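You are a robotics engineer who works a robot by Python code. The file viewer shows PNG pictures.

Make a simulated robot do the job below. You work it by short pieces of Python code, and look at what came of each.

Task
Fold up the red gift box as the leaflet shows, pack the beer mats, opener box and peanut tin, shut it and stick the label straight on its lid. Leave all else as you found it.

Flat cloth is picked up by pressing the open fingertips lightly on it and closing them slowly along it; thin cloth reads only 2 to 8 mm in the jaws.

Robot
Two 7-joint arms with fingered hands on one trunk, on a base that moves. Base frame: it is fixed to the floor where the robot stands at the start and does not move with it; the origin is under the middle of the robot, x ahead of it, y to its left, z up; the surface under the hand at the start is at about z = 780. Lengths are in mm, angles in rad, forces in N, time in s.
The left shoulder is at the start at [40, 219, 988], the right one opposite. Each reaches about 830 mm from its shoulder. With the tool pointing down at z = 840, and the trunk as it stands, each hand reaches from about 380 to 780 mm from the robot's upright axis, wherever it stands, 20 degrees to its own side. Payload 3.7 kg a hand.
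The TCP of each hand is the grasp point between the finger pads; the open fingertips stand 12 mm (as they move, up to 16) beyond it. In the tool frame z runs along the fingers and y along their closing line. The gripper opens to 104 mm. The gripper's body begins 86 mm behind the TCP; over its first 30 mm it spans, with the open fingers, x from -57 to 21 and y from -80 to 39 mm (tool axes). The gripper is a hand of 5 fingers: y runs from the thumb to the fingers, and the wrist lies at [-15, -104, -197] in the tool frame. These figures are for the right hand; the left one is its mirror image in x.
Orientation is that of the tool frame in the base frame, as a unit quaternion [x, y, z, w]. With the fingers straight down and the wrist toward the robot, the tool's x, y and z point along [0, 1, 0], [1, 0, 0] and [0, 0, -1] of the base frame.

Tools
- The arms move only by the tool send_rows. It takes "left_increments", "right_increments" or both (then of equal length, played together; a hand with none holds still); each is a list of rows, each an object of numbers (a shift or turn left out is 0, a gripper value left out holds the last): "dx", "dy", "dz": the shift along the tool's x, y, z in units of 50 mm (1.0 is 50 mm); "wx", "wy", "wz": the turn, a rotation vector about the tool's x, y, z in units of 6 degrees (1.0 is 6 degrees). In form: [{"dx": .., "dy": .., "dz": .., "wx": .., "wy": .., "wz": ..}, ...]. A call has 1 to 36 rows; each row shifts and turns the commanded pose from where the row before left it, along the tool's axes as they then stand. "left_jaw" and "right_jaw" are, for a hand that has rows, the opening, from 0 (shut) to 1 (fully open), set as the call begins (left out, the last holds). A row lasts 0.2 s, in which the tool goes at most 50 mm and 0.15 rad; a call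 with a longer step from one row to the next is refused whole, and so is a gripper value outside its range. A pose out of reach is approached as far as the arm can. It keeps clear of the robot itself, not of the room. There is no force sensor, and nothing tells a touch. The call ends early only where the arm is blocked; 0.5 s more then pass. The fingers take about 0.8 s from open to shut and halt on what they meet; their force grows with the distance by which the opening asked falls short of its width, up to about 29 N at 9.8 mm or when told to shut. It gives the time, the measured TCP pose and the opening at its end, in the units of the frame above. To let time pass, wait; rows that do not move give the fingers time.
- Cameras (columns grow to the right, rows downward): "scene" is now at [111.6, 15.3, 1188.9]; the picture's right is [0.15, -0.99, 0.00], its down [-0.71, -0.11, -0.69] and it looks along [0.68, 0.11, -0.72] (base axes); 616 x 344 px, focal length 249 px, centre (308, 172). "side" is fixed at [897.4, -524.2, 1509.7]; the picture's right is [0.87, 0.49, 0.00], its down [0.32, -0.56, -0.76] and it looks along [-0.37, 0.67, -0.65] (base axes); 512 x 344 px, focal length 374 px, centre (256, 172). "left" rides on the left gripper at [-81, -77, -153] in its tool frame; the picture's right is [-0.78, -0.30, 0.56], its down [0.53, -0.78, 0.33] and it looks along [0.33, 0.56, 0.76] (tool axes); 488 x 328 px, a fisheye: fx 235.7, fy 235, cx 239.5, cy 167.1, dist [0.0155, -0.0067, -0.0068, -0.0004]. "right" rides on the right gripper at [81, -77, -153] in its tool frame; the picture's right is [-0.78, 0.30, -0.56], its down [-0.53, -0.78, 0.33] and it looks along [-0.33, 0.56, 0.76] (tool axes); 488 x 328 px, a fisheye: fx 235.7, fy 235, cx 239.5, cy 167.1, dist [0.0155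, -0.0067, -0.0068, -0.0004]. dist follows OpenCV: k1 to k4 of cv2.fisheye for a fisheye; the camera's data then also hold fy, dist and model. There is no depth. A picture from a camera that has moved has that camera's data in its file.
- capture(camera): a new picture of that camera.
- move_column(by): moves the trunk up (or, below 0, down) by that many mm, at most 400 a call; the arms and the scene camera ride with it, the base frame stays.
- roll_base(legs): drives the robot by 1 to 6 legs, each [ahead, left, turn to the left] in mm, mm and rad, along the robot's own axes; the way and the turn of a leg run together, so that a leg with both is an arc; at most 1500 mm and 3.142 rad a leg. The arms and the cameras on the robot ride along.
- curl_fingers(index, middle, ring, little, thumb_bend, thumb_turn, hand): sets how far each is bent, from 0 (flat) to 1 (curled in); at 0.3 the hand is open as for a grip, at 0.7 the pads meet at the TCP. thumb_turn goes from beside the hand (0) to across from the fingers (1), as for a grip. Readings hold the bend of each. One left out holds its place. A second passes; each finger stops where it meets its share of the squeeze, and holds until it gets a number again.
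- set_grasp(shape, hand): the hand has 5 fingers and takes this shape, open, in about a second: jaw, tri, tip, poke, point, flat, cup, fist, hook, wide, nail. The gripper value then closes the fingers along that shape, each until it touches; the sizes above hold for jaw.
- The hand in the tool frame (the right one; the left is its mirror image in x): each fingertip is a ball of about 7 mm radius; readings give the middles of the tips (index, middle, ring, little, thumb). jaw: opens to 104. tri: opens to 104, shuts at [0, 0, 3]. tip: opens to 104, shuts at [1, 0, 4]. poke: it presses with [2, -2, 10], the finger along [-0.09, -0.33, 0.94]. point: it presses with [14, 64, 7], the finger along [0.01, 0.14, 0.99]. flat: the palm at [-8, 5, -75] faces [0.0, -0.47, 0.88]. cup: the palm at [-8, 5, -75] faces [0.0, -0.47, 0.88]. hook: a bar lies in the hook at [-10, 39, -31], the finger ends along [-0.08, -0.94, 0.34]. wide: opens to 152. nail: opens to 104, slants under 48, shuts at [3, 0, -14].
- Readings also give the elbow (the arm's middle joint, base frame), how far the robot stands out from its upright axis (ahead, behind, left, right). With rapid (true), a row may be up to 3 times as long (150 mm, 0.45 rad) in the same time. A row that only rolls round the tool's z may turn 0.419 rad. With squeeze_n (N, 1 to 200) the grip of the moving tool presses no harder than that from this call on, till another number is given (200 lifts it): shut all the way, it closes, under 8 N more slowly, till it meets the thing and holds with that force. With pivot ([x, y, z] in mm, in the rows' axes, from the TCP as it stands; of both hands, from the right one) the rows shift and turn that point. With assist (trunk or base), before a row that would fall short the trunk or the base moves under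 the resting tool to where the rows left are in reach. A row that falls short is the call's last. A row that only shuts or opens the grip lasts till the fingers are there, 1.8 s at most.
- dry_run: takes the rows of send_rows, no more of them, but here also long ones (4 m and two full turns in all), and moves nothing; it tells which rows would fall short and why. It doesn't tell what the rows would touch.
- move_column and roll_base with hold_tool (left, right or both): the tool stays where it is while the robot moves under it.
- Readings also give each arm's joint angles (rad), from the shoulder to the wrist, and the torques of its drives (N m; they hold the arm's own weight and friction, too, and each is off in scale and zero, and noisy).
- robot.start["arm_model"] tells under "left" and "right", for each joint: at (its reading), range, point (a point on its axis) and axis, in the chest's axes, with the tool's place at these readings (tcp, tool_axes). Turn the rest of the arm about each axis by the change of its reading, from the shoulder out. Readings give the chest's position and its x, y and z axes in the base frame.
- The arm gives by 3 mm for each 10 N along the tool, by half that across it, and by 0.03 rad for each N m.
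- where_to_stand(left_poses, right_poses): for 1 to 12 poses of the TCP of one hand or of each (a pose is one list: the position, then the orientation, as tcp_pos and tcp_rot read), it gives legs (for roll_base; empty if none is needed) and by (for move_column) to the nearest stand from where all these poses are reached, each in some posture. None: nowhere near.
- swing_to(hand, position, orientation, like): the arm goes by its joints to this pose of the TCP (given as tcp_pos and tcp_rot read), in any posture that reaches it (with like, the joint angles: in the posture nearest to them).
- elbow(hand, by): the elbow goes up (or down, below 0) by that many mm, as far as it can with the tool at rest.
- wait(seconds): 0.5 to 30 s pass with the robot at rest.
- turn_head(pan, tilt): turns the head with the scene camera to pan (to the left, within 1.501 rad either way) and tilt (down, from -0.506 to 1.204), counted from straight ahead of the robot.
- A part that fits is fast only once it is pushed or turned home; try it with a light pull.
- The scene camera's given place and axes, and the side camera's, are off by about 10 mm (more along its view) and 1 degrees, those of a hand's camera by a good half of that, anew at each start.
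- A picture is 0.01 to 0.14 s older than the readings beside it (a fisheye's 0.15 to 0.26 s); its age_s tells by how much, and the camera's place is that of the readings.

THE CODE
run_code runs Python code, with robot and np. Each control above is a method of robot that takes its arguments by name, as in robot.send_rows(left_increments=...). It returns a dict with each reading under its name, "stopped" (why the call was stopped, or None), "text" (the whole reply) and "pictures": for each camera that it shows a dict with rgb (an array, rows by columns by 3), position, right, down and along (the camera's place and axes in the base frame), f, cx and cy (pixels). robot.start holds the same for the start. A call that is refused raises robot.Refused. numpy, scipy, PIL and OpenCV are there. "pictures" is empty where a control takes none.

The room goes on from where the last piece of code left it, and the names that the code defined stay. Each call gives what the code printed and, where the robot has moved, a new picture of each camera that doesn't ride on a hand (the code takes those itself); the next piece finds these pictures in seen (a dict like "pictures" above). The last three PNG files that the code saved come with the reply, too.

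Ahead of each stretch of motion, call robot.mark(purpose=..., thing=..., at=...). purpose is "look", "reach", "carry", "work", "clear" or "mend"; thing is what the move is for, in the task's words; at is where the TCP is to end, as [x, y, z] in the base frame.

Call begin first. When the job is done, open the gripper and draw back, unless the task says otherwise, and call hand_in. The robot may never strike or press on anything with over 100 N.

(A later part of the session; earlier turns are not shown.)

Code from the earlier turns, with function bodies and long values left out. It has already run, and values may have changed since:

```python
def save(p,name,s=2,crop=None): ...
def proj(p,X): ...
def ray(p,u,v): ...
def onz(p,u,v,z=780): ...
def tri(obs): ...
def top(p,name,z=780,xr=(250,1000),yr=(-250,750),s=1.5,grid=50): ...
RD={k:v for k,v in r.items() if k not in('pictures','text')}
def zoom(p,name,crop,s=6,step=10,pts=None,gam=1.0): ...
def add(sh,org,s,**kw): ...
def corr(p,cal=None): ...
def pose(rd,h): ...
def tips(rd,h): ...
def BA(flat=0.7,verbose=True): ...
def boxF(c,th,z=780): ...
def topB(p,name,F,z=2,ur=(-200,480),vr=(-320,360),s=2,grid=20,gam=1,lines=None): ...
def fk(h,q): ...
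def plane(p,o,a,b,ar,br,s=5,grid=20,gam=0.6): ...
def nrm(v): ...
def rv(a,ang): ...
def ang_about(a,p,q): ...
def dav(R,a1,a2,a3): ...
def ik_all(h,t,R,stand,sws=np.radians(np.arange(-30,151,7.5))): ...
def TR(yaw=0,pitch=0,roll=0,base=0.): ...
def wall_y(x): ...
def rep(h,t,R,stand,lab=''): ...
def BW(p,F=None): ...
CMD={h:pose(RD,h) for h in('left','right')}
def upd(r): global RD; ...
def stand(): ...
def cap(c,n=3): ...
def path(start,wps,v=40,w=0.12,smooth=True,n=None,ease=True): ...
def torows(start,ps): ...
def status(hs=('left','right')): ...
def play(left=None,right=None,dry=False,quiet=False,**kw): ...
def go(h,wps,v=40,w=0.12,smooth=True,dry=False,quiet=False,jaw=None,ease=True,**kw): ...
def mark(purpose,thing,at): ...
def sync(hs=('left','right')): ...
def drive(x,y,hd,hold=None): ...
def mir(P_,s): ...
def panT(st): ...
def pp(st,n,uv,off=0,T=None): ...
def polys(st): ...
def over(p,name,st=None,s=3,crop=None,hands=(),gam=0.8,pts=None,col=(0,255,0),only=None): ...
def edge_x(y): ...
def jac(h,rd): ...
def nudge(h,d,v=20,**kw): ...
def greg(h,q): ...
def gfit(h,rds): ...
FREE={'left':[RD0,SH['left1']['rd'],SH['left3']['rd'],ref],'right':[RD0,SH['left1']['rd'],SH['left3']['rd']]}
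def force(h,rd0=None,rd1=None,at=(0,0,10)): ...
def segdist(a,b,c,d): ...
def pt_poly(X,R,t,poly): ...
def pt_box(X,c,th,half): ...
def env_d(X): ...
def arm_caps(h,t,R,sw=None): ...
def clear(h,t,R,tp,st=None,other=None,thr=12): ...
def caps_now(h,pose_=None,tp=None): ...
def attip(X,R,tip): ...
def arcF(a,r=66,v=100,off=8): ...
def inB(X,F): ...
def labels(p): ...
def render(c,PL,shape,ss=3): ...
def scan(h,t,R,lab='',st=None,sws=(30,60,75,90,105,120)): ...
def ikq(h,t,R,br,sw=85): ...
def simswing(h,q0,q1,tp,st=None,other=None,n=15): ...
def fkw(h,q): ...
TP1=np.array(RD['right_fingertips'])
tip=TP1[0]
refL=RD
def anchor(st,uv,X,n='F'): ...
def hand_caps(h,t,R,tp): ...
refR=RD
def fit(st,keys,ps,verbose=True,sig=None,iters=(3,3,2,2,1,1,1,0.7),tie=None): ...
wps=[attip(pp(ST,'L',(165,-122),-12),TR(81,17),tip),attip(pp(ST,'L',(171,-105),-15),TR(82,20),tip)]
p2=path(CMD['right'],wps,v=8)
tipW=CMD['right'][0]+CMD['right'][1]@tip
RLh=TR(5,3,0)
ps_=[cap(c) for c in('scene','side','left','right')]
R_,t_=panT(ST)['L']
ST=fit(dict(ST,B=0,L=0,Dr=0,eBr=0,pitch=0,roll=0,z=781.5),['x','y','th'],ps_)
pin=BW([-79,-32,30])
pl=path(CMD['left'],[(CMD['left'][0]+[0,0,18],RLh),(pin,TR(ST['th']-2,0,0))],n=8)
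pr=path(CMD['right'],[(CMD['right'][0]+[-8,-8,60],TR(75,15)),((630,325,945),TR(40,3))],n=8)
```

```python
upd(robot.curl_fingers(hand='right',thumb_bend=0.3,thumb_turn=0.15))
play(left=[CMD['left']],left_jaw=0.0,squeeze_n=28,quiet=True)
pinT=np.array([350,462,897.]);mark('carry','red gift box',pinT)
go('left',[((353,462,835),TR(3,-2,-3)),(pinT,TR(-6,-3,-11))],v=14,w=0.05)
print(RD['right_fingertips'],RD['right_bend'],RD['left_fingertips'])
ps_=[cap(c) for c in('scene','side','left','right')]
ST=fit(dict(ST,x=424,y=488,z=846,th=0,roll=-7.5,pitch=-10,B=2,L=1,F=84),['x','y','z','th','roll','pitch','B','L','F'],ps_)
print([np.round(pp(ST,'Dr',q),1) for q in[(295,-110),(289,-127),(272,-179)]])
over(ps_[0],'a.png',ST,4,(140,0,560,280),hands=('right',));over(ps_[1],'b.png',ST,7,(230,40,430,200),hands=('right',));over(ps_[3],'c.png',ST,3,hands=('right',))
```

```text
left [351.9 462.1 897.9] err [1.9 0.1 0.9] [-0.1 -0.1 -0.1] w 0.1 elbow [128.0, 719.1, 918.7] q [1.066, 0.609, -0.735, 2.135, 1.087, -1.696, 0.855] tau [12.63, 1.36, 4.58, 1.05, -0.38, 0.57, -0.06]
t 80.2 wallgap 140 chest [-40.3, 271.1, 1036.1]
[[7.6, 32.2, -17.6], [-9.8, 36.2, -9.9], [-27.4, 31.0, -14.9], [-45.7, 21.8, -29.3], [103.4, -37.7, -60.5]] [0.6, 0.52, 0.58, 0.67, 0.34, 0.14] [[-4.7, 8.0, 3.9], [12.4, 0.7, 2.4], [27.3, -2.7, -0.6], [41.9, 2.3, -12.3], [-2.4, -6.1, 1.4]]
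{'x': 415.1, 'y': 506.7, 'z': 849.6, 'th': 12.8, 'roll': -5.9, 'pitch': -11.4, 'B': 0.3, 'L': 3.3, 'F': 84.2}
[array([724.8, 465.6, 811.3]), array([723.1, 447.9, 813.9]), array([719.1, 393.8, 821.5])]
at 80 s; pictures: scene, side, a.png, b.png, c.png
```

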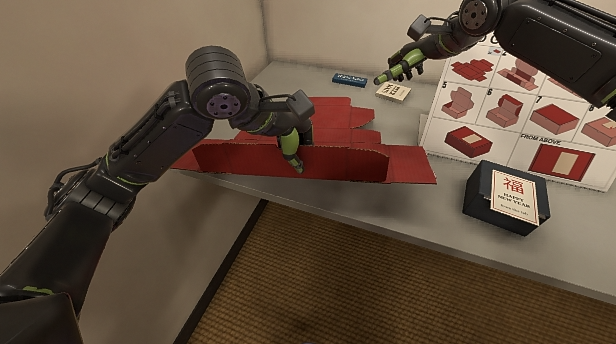

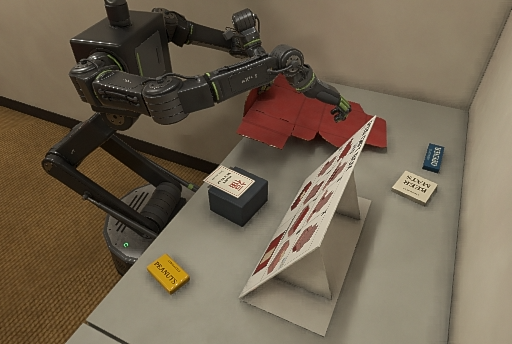

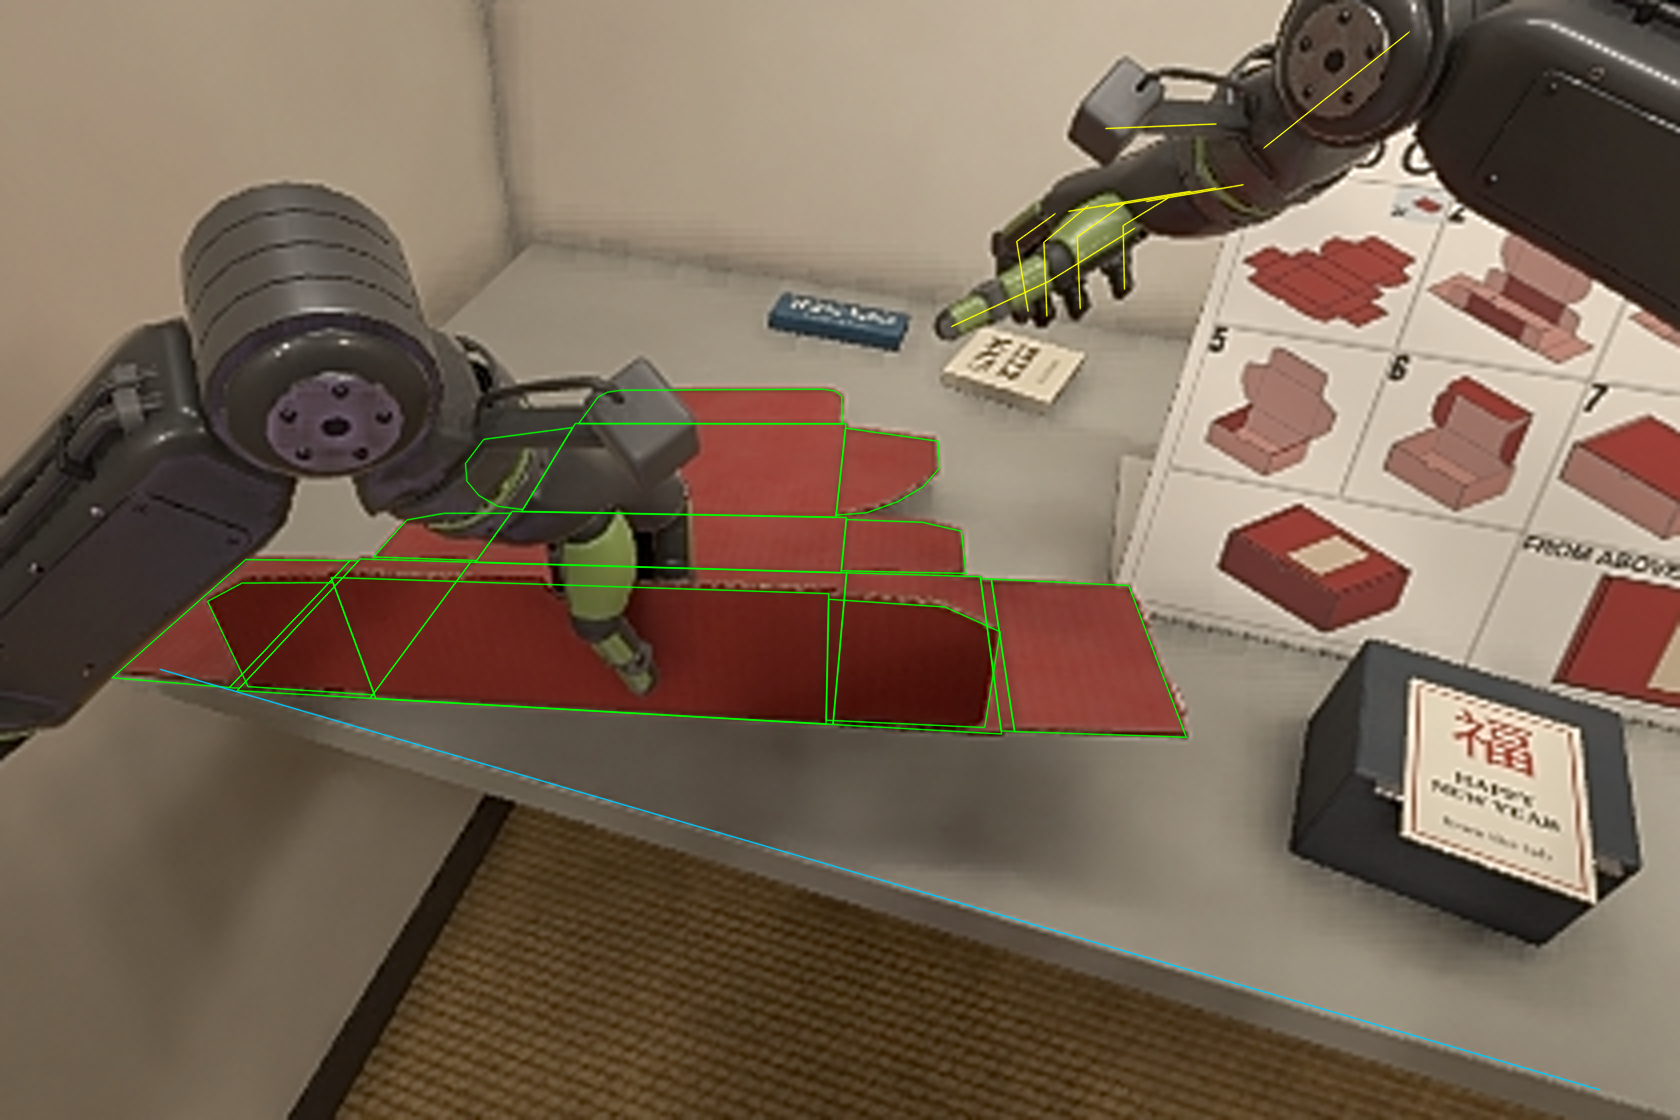

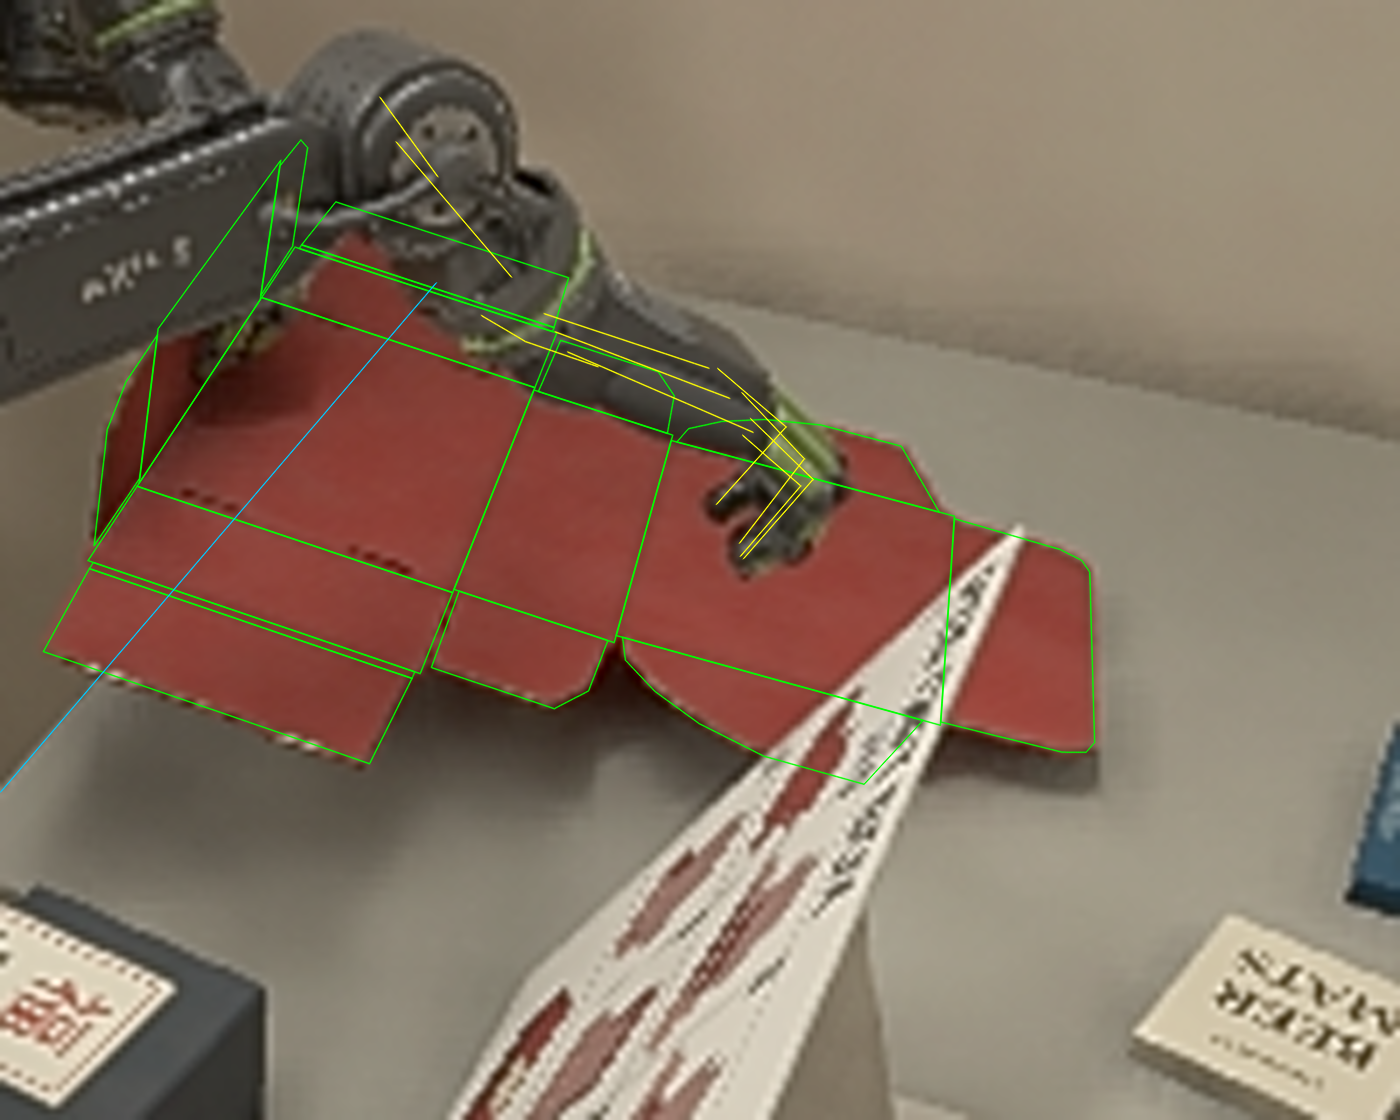

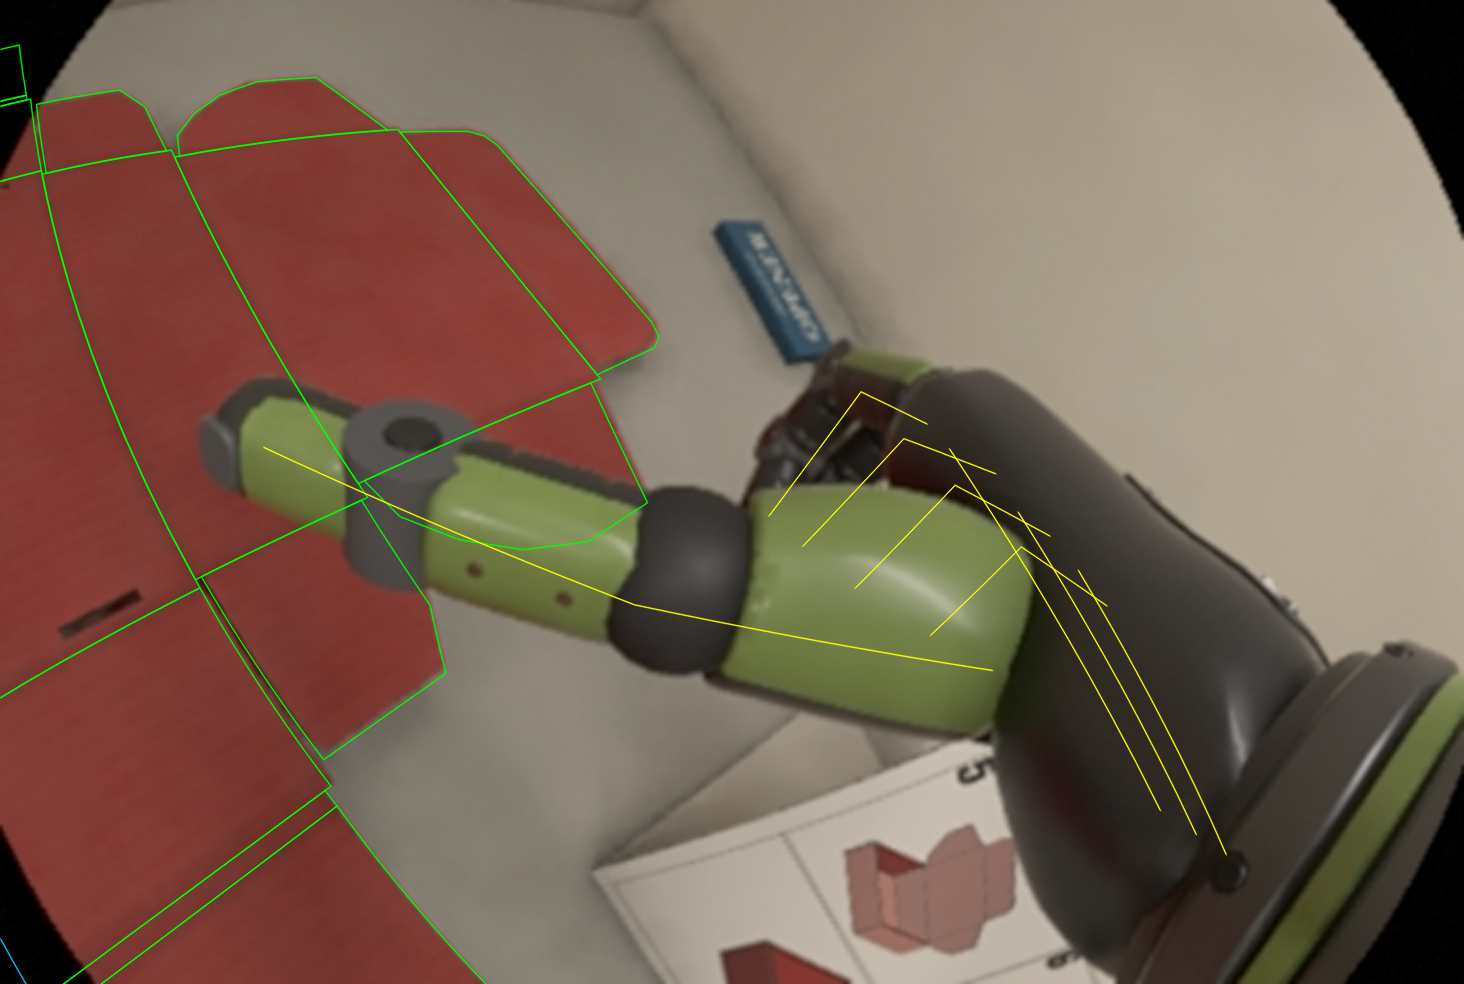

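```python
TPH=np.array(RD['right_fingertips']);htip=TPH[0]
st2=(0,277,np.radians(25),1036)
rep('left',*CMD['left'],st2);rep('left',[360,462,782],TR(10,3),st2)
rep('right',*attip(pp(ST,'Dr',(306,-129),-14),TR(25,-3),htip),st2)
mark('reach','red gift box lid',[705,435,800])
drive(0,277,25,hold='left')
ps_=[cap(c) for c in('scene','side','left','right')]
ST=fit(ST,['x','y','z','th','roll','pitch','B','L','F'],ps_)
print([np.round(pp(ST,'Dr',q),1) for q in[(295,-110),(289,-127),(272,-179)]])
over(ps_[0],'a.png',ST,3,hands=('right',));over(ps_[3],'c.png',ST,3,hands=('right',))
```

```text
l wristloc [342. 114.  57.] d=326  sw 38..150 best 60 m=0.36 q=[ 1.2  0.5 -0.9  2.2  1.1 -1.6  0.9] wallgap 90..217
           l wristloc [298.  60. -62.] d=310  sw -15..150 best 68 m=0.30 q=[ 1.   0.5 -1.3  2.2  0.5 -1.7  1.2] wallgap 127..452
           r wristloc [ 614. -180.  -52.] d=580  sw -30..142 best 90 m=0.70 q=[ 1.5  0.3 -1.6  0.8  1.2 -1.   0.6] 
left [351.4 462.3 897.5] err [1.4 0.3 0.5] [-0.3  0.1  0.2] w 0.1 elbow [128.0, 720.8, 917.7] q [1.107, 0.452, -0.817, 2.138, 1.089, -1.709, 0.857] tau [12.05, 1.06, 4.83, 1.18, -0.42, 0.68, 0.02]
right [650.  447.7 944.3] err [0. 0. 0.] [0. 0. 0.] w 110.7 elbow [440.4, 100.4, 1089.7] q [1.752, 0.476, -1.55, 1.138, 1.501, -1.052, 0.269] tau [18.21, -1.28, 7.15, -0.43, -0.09, 0.81, 0.19]
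t 82.6 wallgap 138 chest [-0.7, 276.3, 1033.9]
[-5.9, 273.7, 0.44] (-0.7, 276.3, np.float64(0.4373037742212531), 1033.9)
{'x': 416.4, 'y': 502.3, 'z': 848.1, 'th': 9.5, 'roll': -6.5, 'pitch': -12.3, 'B': 1.8, 'L': 3.1, 'F': 83.9}
[array([723.6, 444.7, 811.6]), array([720.9, 427. , 814.3]), array([714.1, 373.3, 822.2])]
at 83 s; pictures: scene, side, a.png, c.png
```

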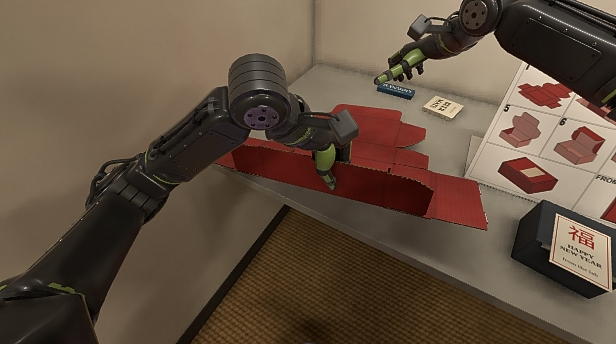

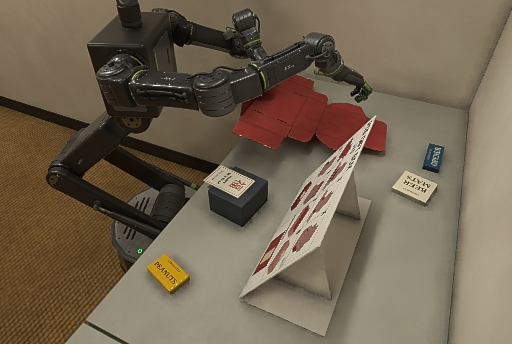

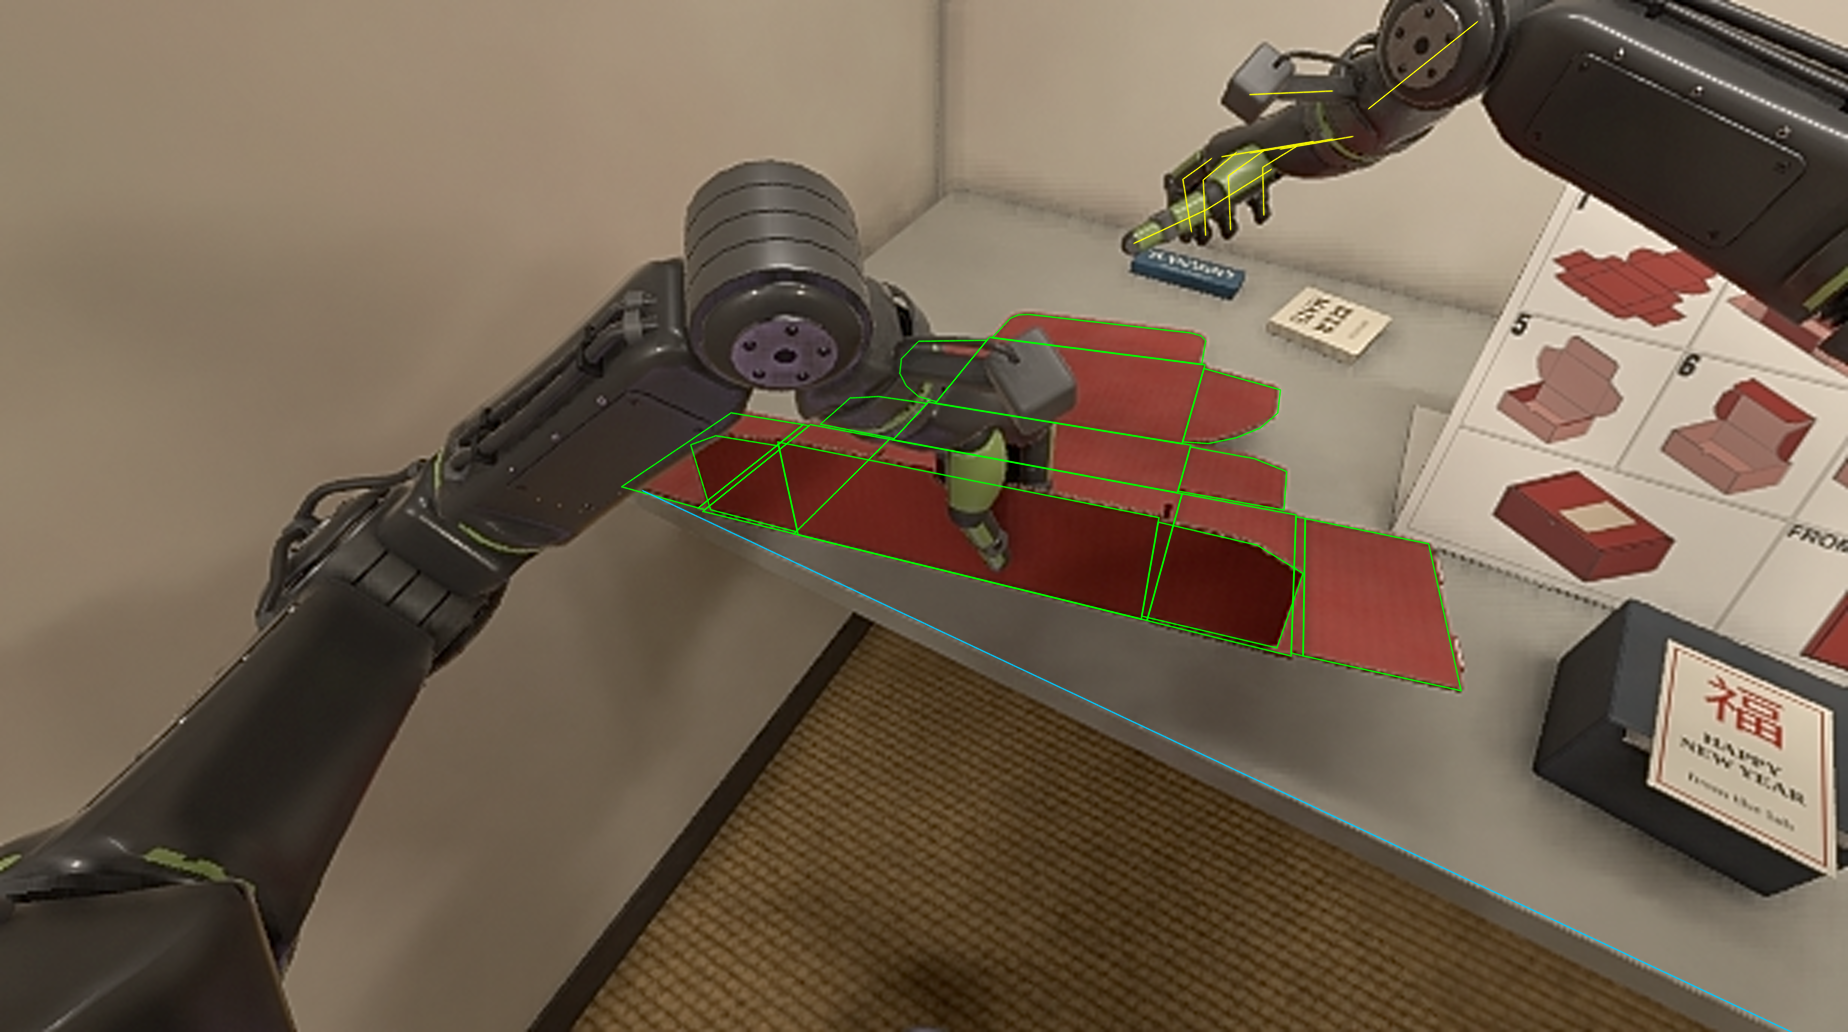

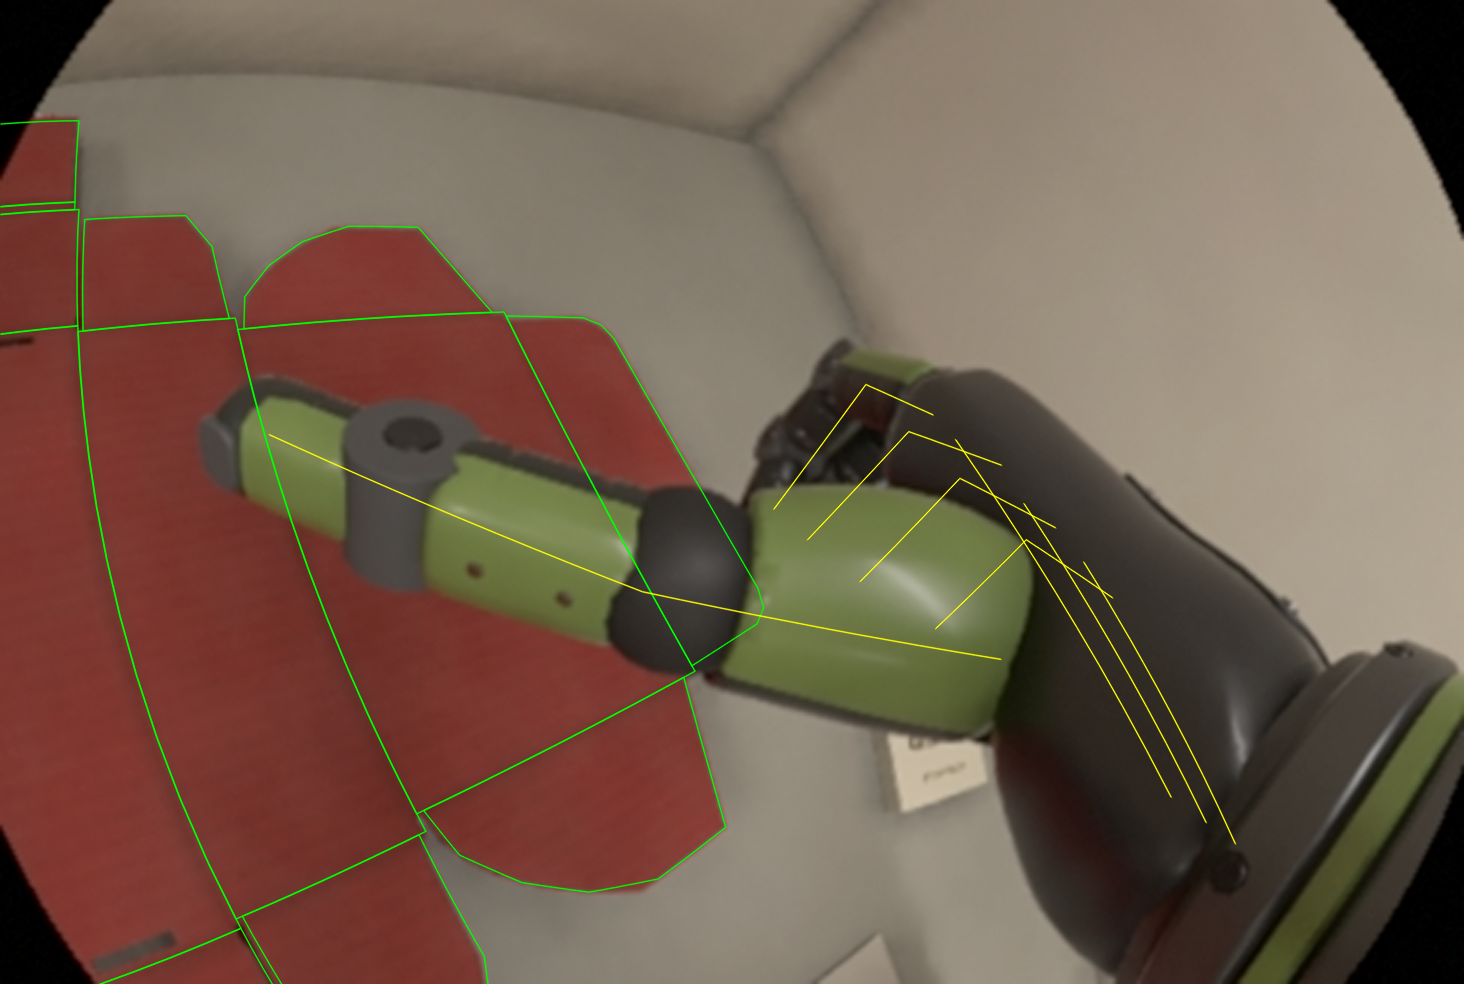

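```python
RH=TR(18,-9)
w1=attip(pp(ST,'Dr',(308,-138),32),RH,htip);rep('right',*w1,stand())
pr=path(CMD['right'],[w1],v=30);pl=path(CMD['left'],[(CMD['left'][0],TR(3,-3,-11))],n=3)
mark('reach','red gift box lid',w1[0])
play(left=pl,right=pr);refR=RD;FREE['right'].append(RD)
ps_=[cap(c) for c in('scene','side','left','right')]
ST=fit(ST,['x','y','z','th','roll','pitch','B','L','F'],ps_)
R_,t_=panT(ST)['L'];print('tips in lid',np.round((tips(RD,'right')-t_)@R_,1))
print([np.round(pp(ST,'Dr',q),1) for q in[(295,-110),(289,-127),(272,-179)]])
over(ps_[0],'a.png',ST,6,(300,30,500,200),hands=('right',));over(ps_[3],'c.png',ST,3,hands=('right',))
```

```text
r wristloc [ 629. -191.    9.] d=591  sw -30..142 best 60 m=0.61 q=[ 1.4  0.2 -1.   0.6  0.9 -1.3  0.5] 
left [351.8 461.8 897.4] err [ 1.8 -0.2  0.4] [-0.2  0.3 -0.1] w 0.1 elbow [133.0, 718.2, 927.0] q [1.138, 0.445, -0.864, 2.173, 1.023, -1.756, 1.042] tau [12.18, 0.44, 4.76, 0.8, -0.57, 0.54, 0.01]
right [714.4 405.5 832.4] err [-0.1 -0.4  0.2] [ 0.1  0.  -0.1] w 110.7 elbow [434.1, 165.6, 1046.2] q [1.609, 0.271, -1.639, 0.66, 1.384, -1.14, 0.571] tau [19.62, -0.86, 5.42, -0.55, -0.12, 0.48, 0.15]
t 84.5 wallgap 141 chest [-0.6, 276.3, 1033.5]
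{'x': 413.4, 'y': 509.1, 'z': 846.8, 'th': 16.7, 'roll': -6.0, 'pitch': -11.7, 'B': 1.7, 'L': 3.0, 'F': 82.3}
tips in lid [[ 289.7 -182.6   25.6]
 [ 293.7 -199.    16. ]
 [ 289.5 -218.1   20.1]
 [ 278.9 -238.    32. ]
 [ 220.2  -92.8   80.3]]
[array([725.5, 490.1, 811.4]), array([725. , 472.2, 813.9]), array([724.8, 418. , 821.4])]
at 84 s; pictures: scene, side, a.png, c.png
```

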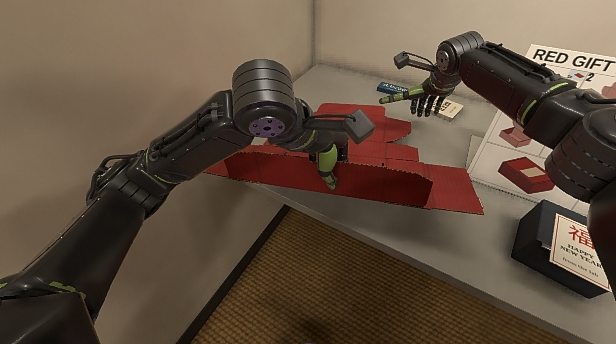

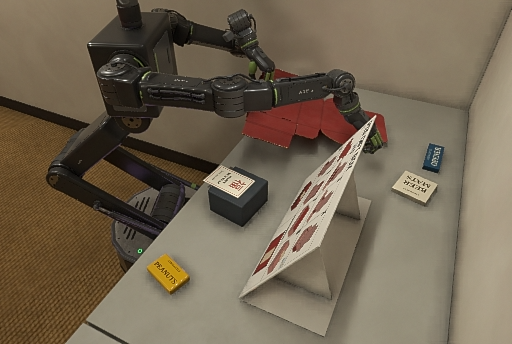

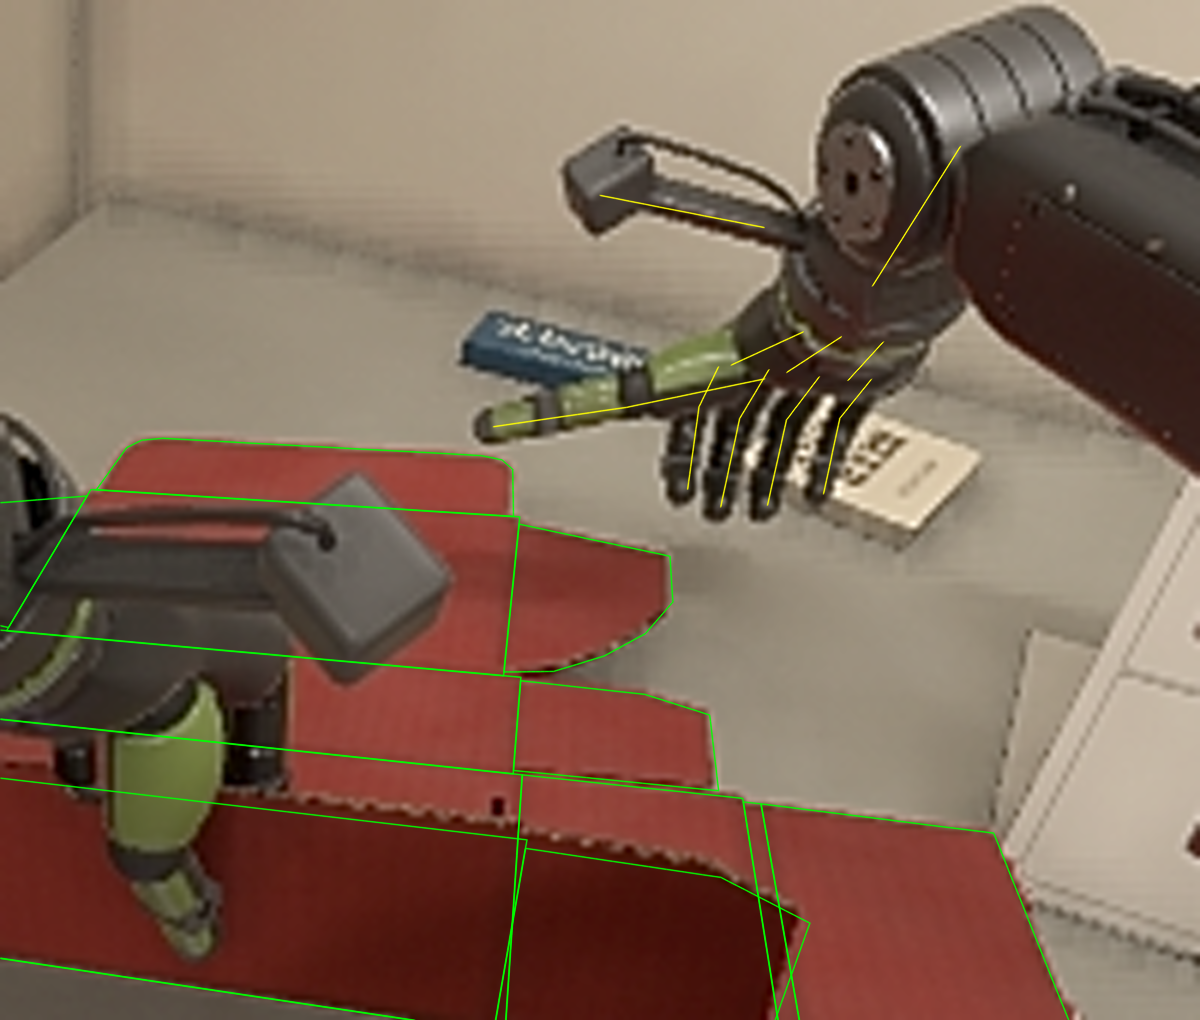

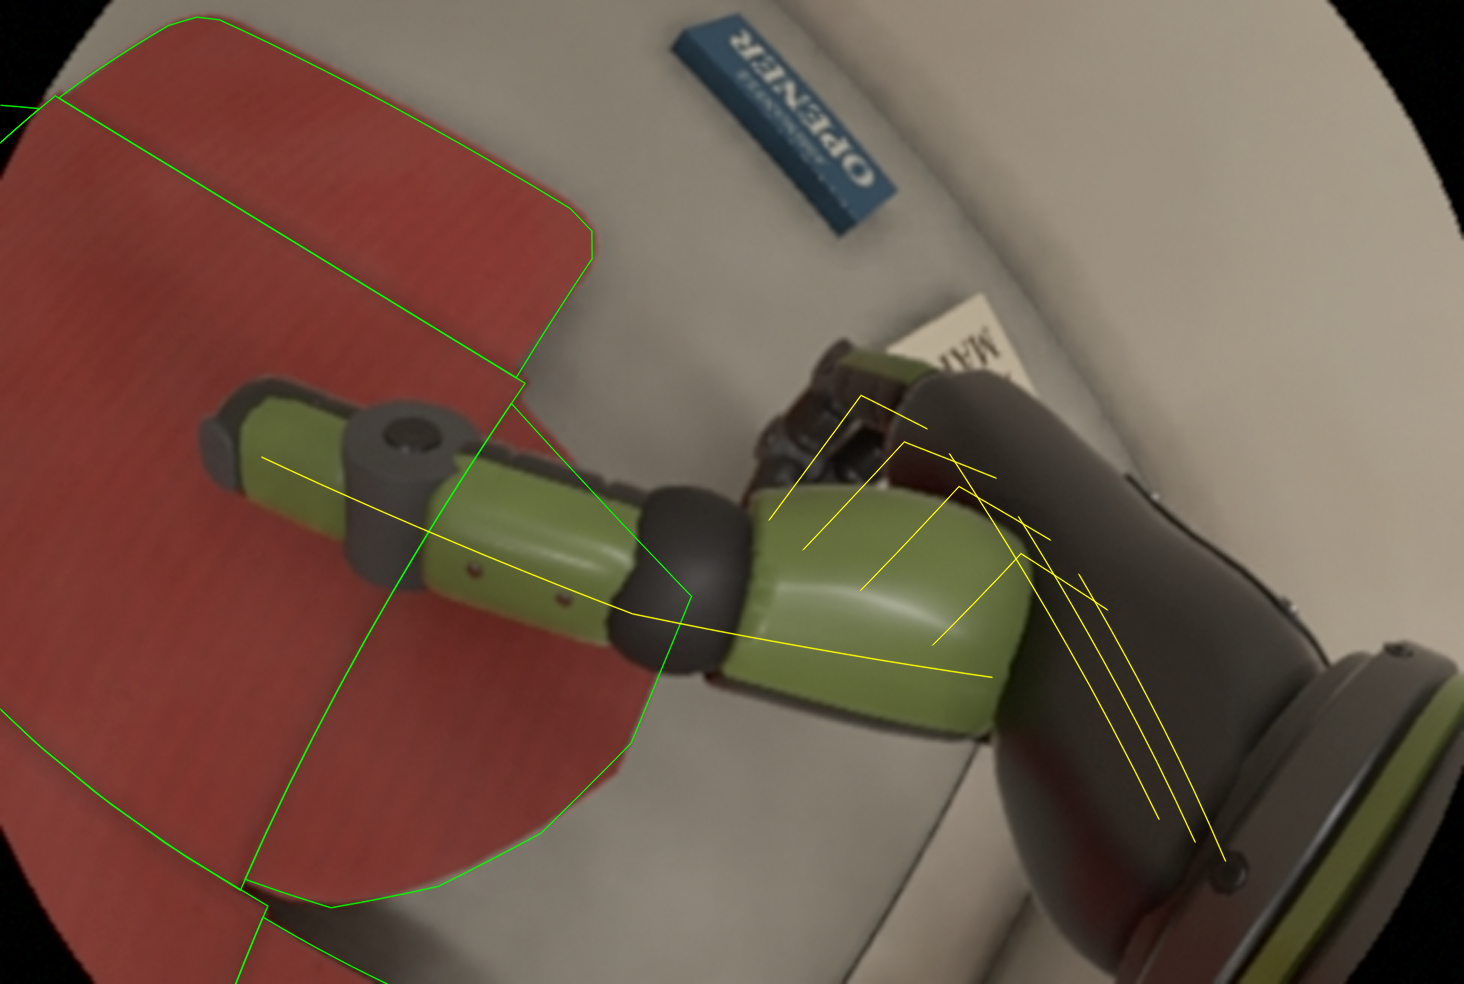

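```python
mark('carry','red gift box',CMD['left'][0])
go('left',[(CMD['left'][0],TR(-11,-3,-11))],w=0.04)
ps_=[cap(c) for c in('scene','side','left','right')]
ST=fit(dict(ST,th=5,x=418,y=495),['x','y','z','th','roll','pitch','B','L','F'],ps_)
R_,t_=panT(ST)['L'];print('tips in lid',np.round((tips(RD,'right')-t_)@R_,1))
print([np.round(pp(ST,'Dr',q),1) for q in[(295,-110),(289,-127),(272,-179)]])
over(ps_[0],'a.png',ST,6,(300,30,500,200),hands=('right',))
```

```text
left [351.6 463.2 897.8] err [1.6 1.2 0.8] [-0.3  0.3  0.2] w 0.1 elbow [124.2, 723.1, 922.2] q [1.126, 0.473, -0.829, 2.112, 1.154, -1.662, 0.775] tau [12.81, 0.78, 5.06, 1.08, -0.28, 0.61, -0.02]
t 86.4 wallgap 135 chest [-0.5, 276.4, 1033.5]
{'x': 419.0, 'y': 497.3, 'z': 848.1, 'th': 5.5, 'roll': -4.7, 'pitch': -11.9, 'B': 1.5, 'L': 3.0, 'F': 84.0}
tips in lid [[ 314.8 -109.5   38.4]
 [ 322.1 -125.2   29.7]
 [ 321.5 -144.6   34.7]
 [ 314.6 -165.6   47.5]
 [ 227.8  -32.4   87.5]]
[array([720.9, 417.6, 809.2]), array([716.9, 400.1, 811.3]), array([706. , 346.9, 817.7])]
at 86 s; pictures: scene, side, a.png
```

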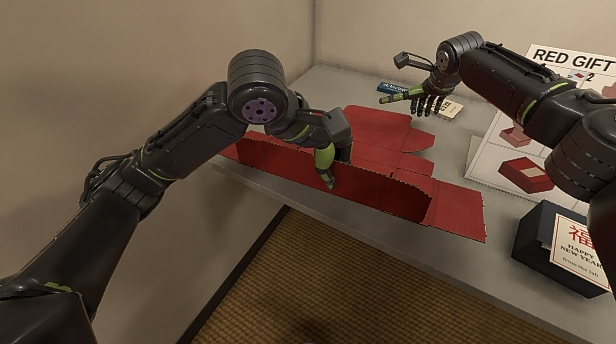

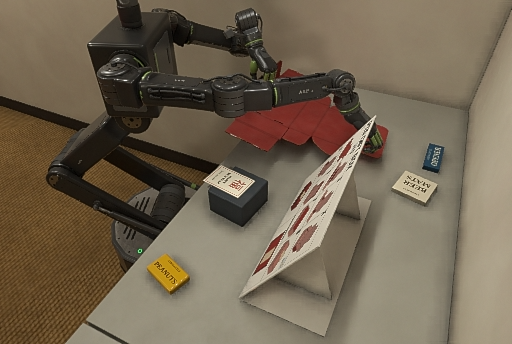

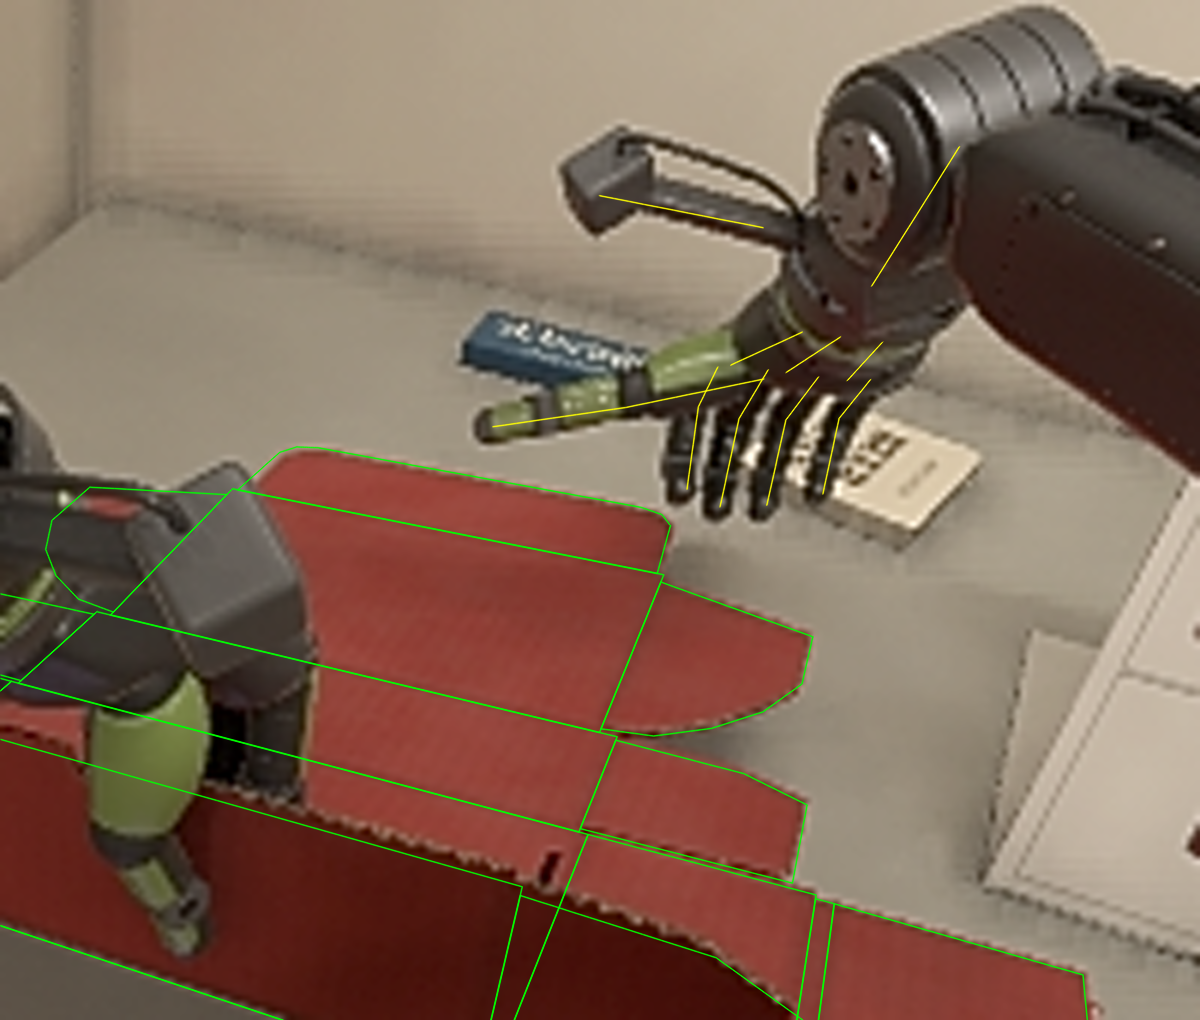

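```python
RH=TR(12,-10)
X=pp(ST,'Dr',(303,-141),0);X[2]=800
pr=path(CMD['right'],[attip([X[0]+3,X[1],832],RH,htip),attip(X,RH,htip)],v=14);pl=path(CMD['left'],[(CMD['left'][0]+[0,0,12],TR(-10,-3,-14))],n=3)
mark('reach','red gift box lid',pr[-1][0])
play(left=pl,right=pr)
ps_=[cap(c) for c in('scene','side','left','right')]
ST=fit(ST,['x','y','z','th','roll','pitch','B','L','F'],ps_)
R_,t_=panT(ST)['L'];print('tips in lid',np.round((tips(RD,'right')-t_)@R_,1),force('right',refR))
print([np.round(pp(ST,'Dr',q),1) for q in[(295,-110),(289,-127),(272,-179)]])
over(ps_[0],'a.png',ST,6,(300,30,500,200),hands=('right',));over(ps_[3],'c.png',ST,3,hands=('right',))
```

```text
left [352.  463.1 910. ] err [2.  1.1 1. ] [-0.   0.1  0.2] w 0.1 elbow [127.3, 725.4, 925.3] q [1.145, 0.476, -0.792, 2.098, 1.206, -1.66, 0.799] tau [12.73, 0.84, 4.67, 1.23, -0.4, 0.66, 0.02]
right [700.7 371.3 787.6] err [ 0.9 -1.7 -0.7] [ 0.   0.3 -0.2] w 110.7 elbow [441.0, 124.2, 1032.4] q [1.593, 0.407, -1.745, 0.897, 1.354, -1.11, 0.812] tau [19.08, -1.03, 6.02, -0.94, -0.41, 0.52, 0.21]
t 88.1 wallgap 133 chest [-0.7, 276.3, 1029.3]
{'x': 417.8, 'y': 496.1, 'z': 859.1, 'th': 4.8, 'roll': -8.0, 'pitch': -13.0, 'B': 1.0, 'L': 3.2, 'F': 85.6}
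tips in lid [[ 309.6 -136.4  -21.6]
 [ 315.3 -152.2  -31.4]
 [ 312.9 -171.7  -27.7]
 [ 304.  -192.7  -16.3]
 [ 230.5  -54.9   33.3]] [-1.2 -0.4  0.8]
[array([718.9, 413.7, 819. ]), array([714.9, 396.4, 822.2]), array([704.1, 343.7, 831.9])]
at 88 s; pictures: scene, side, a.png, c.png
```

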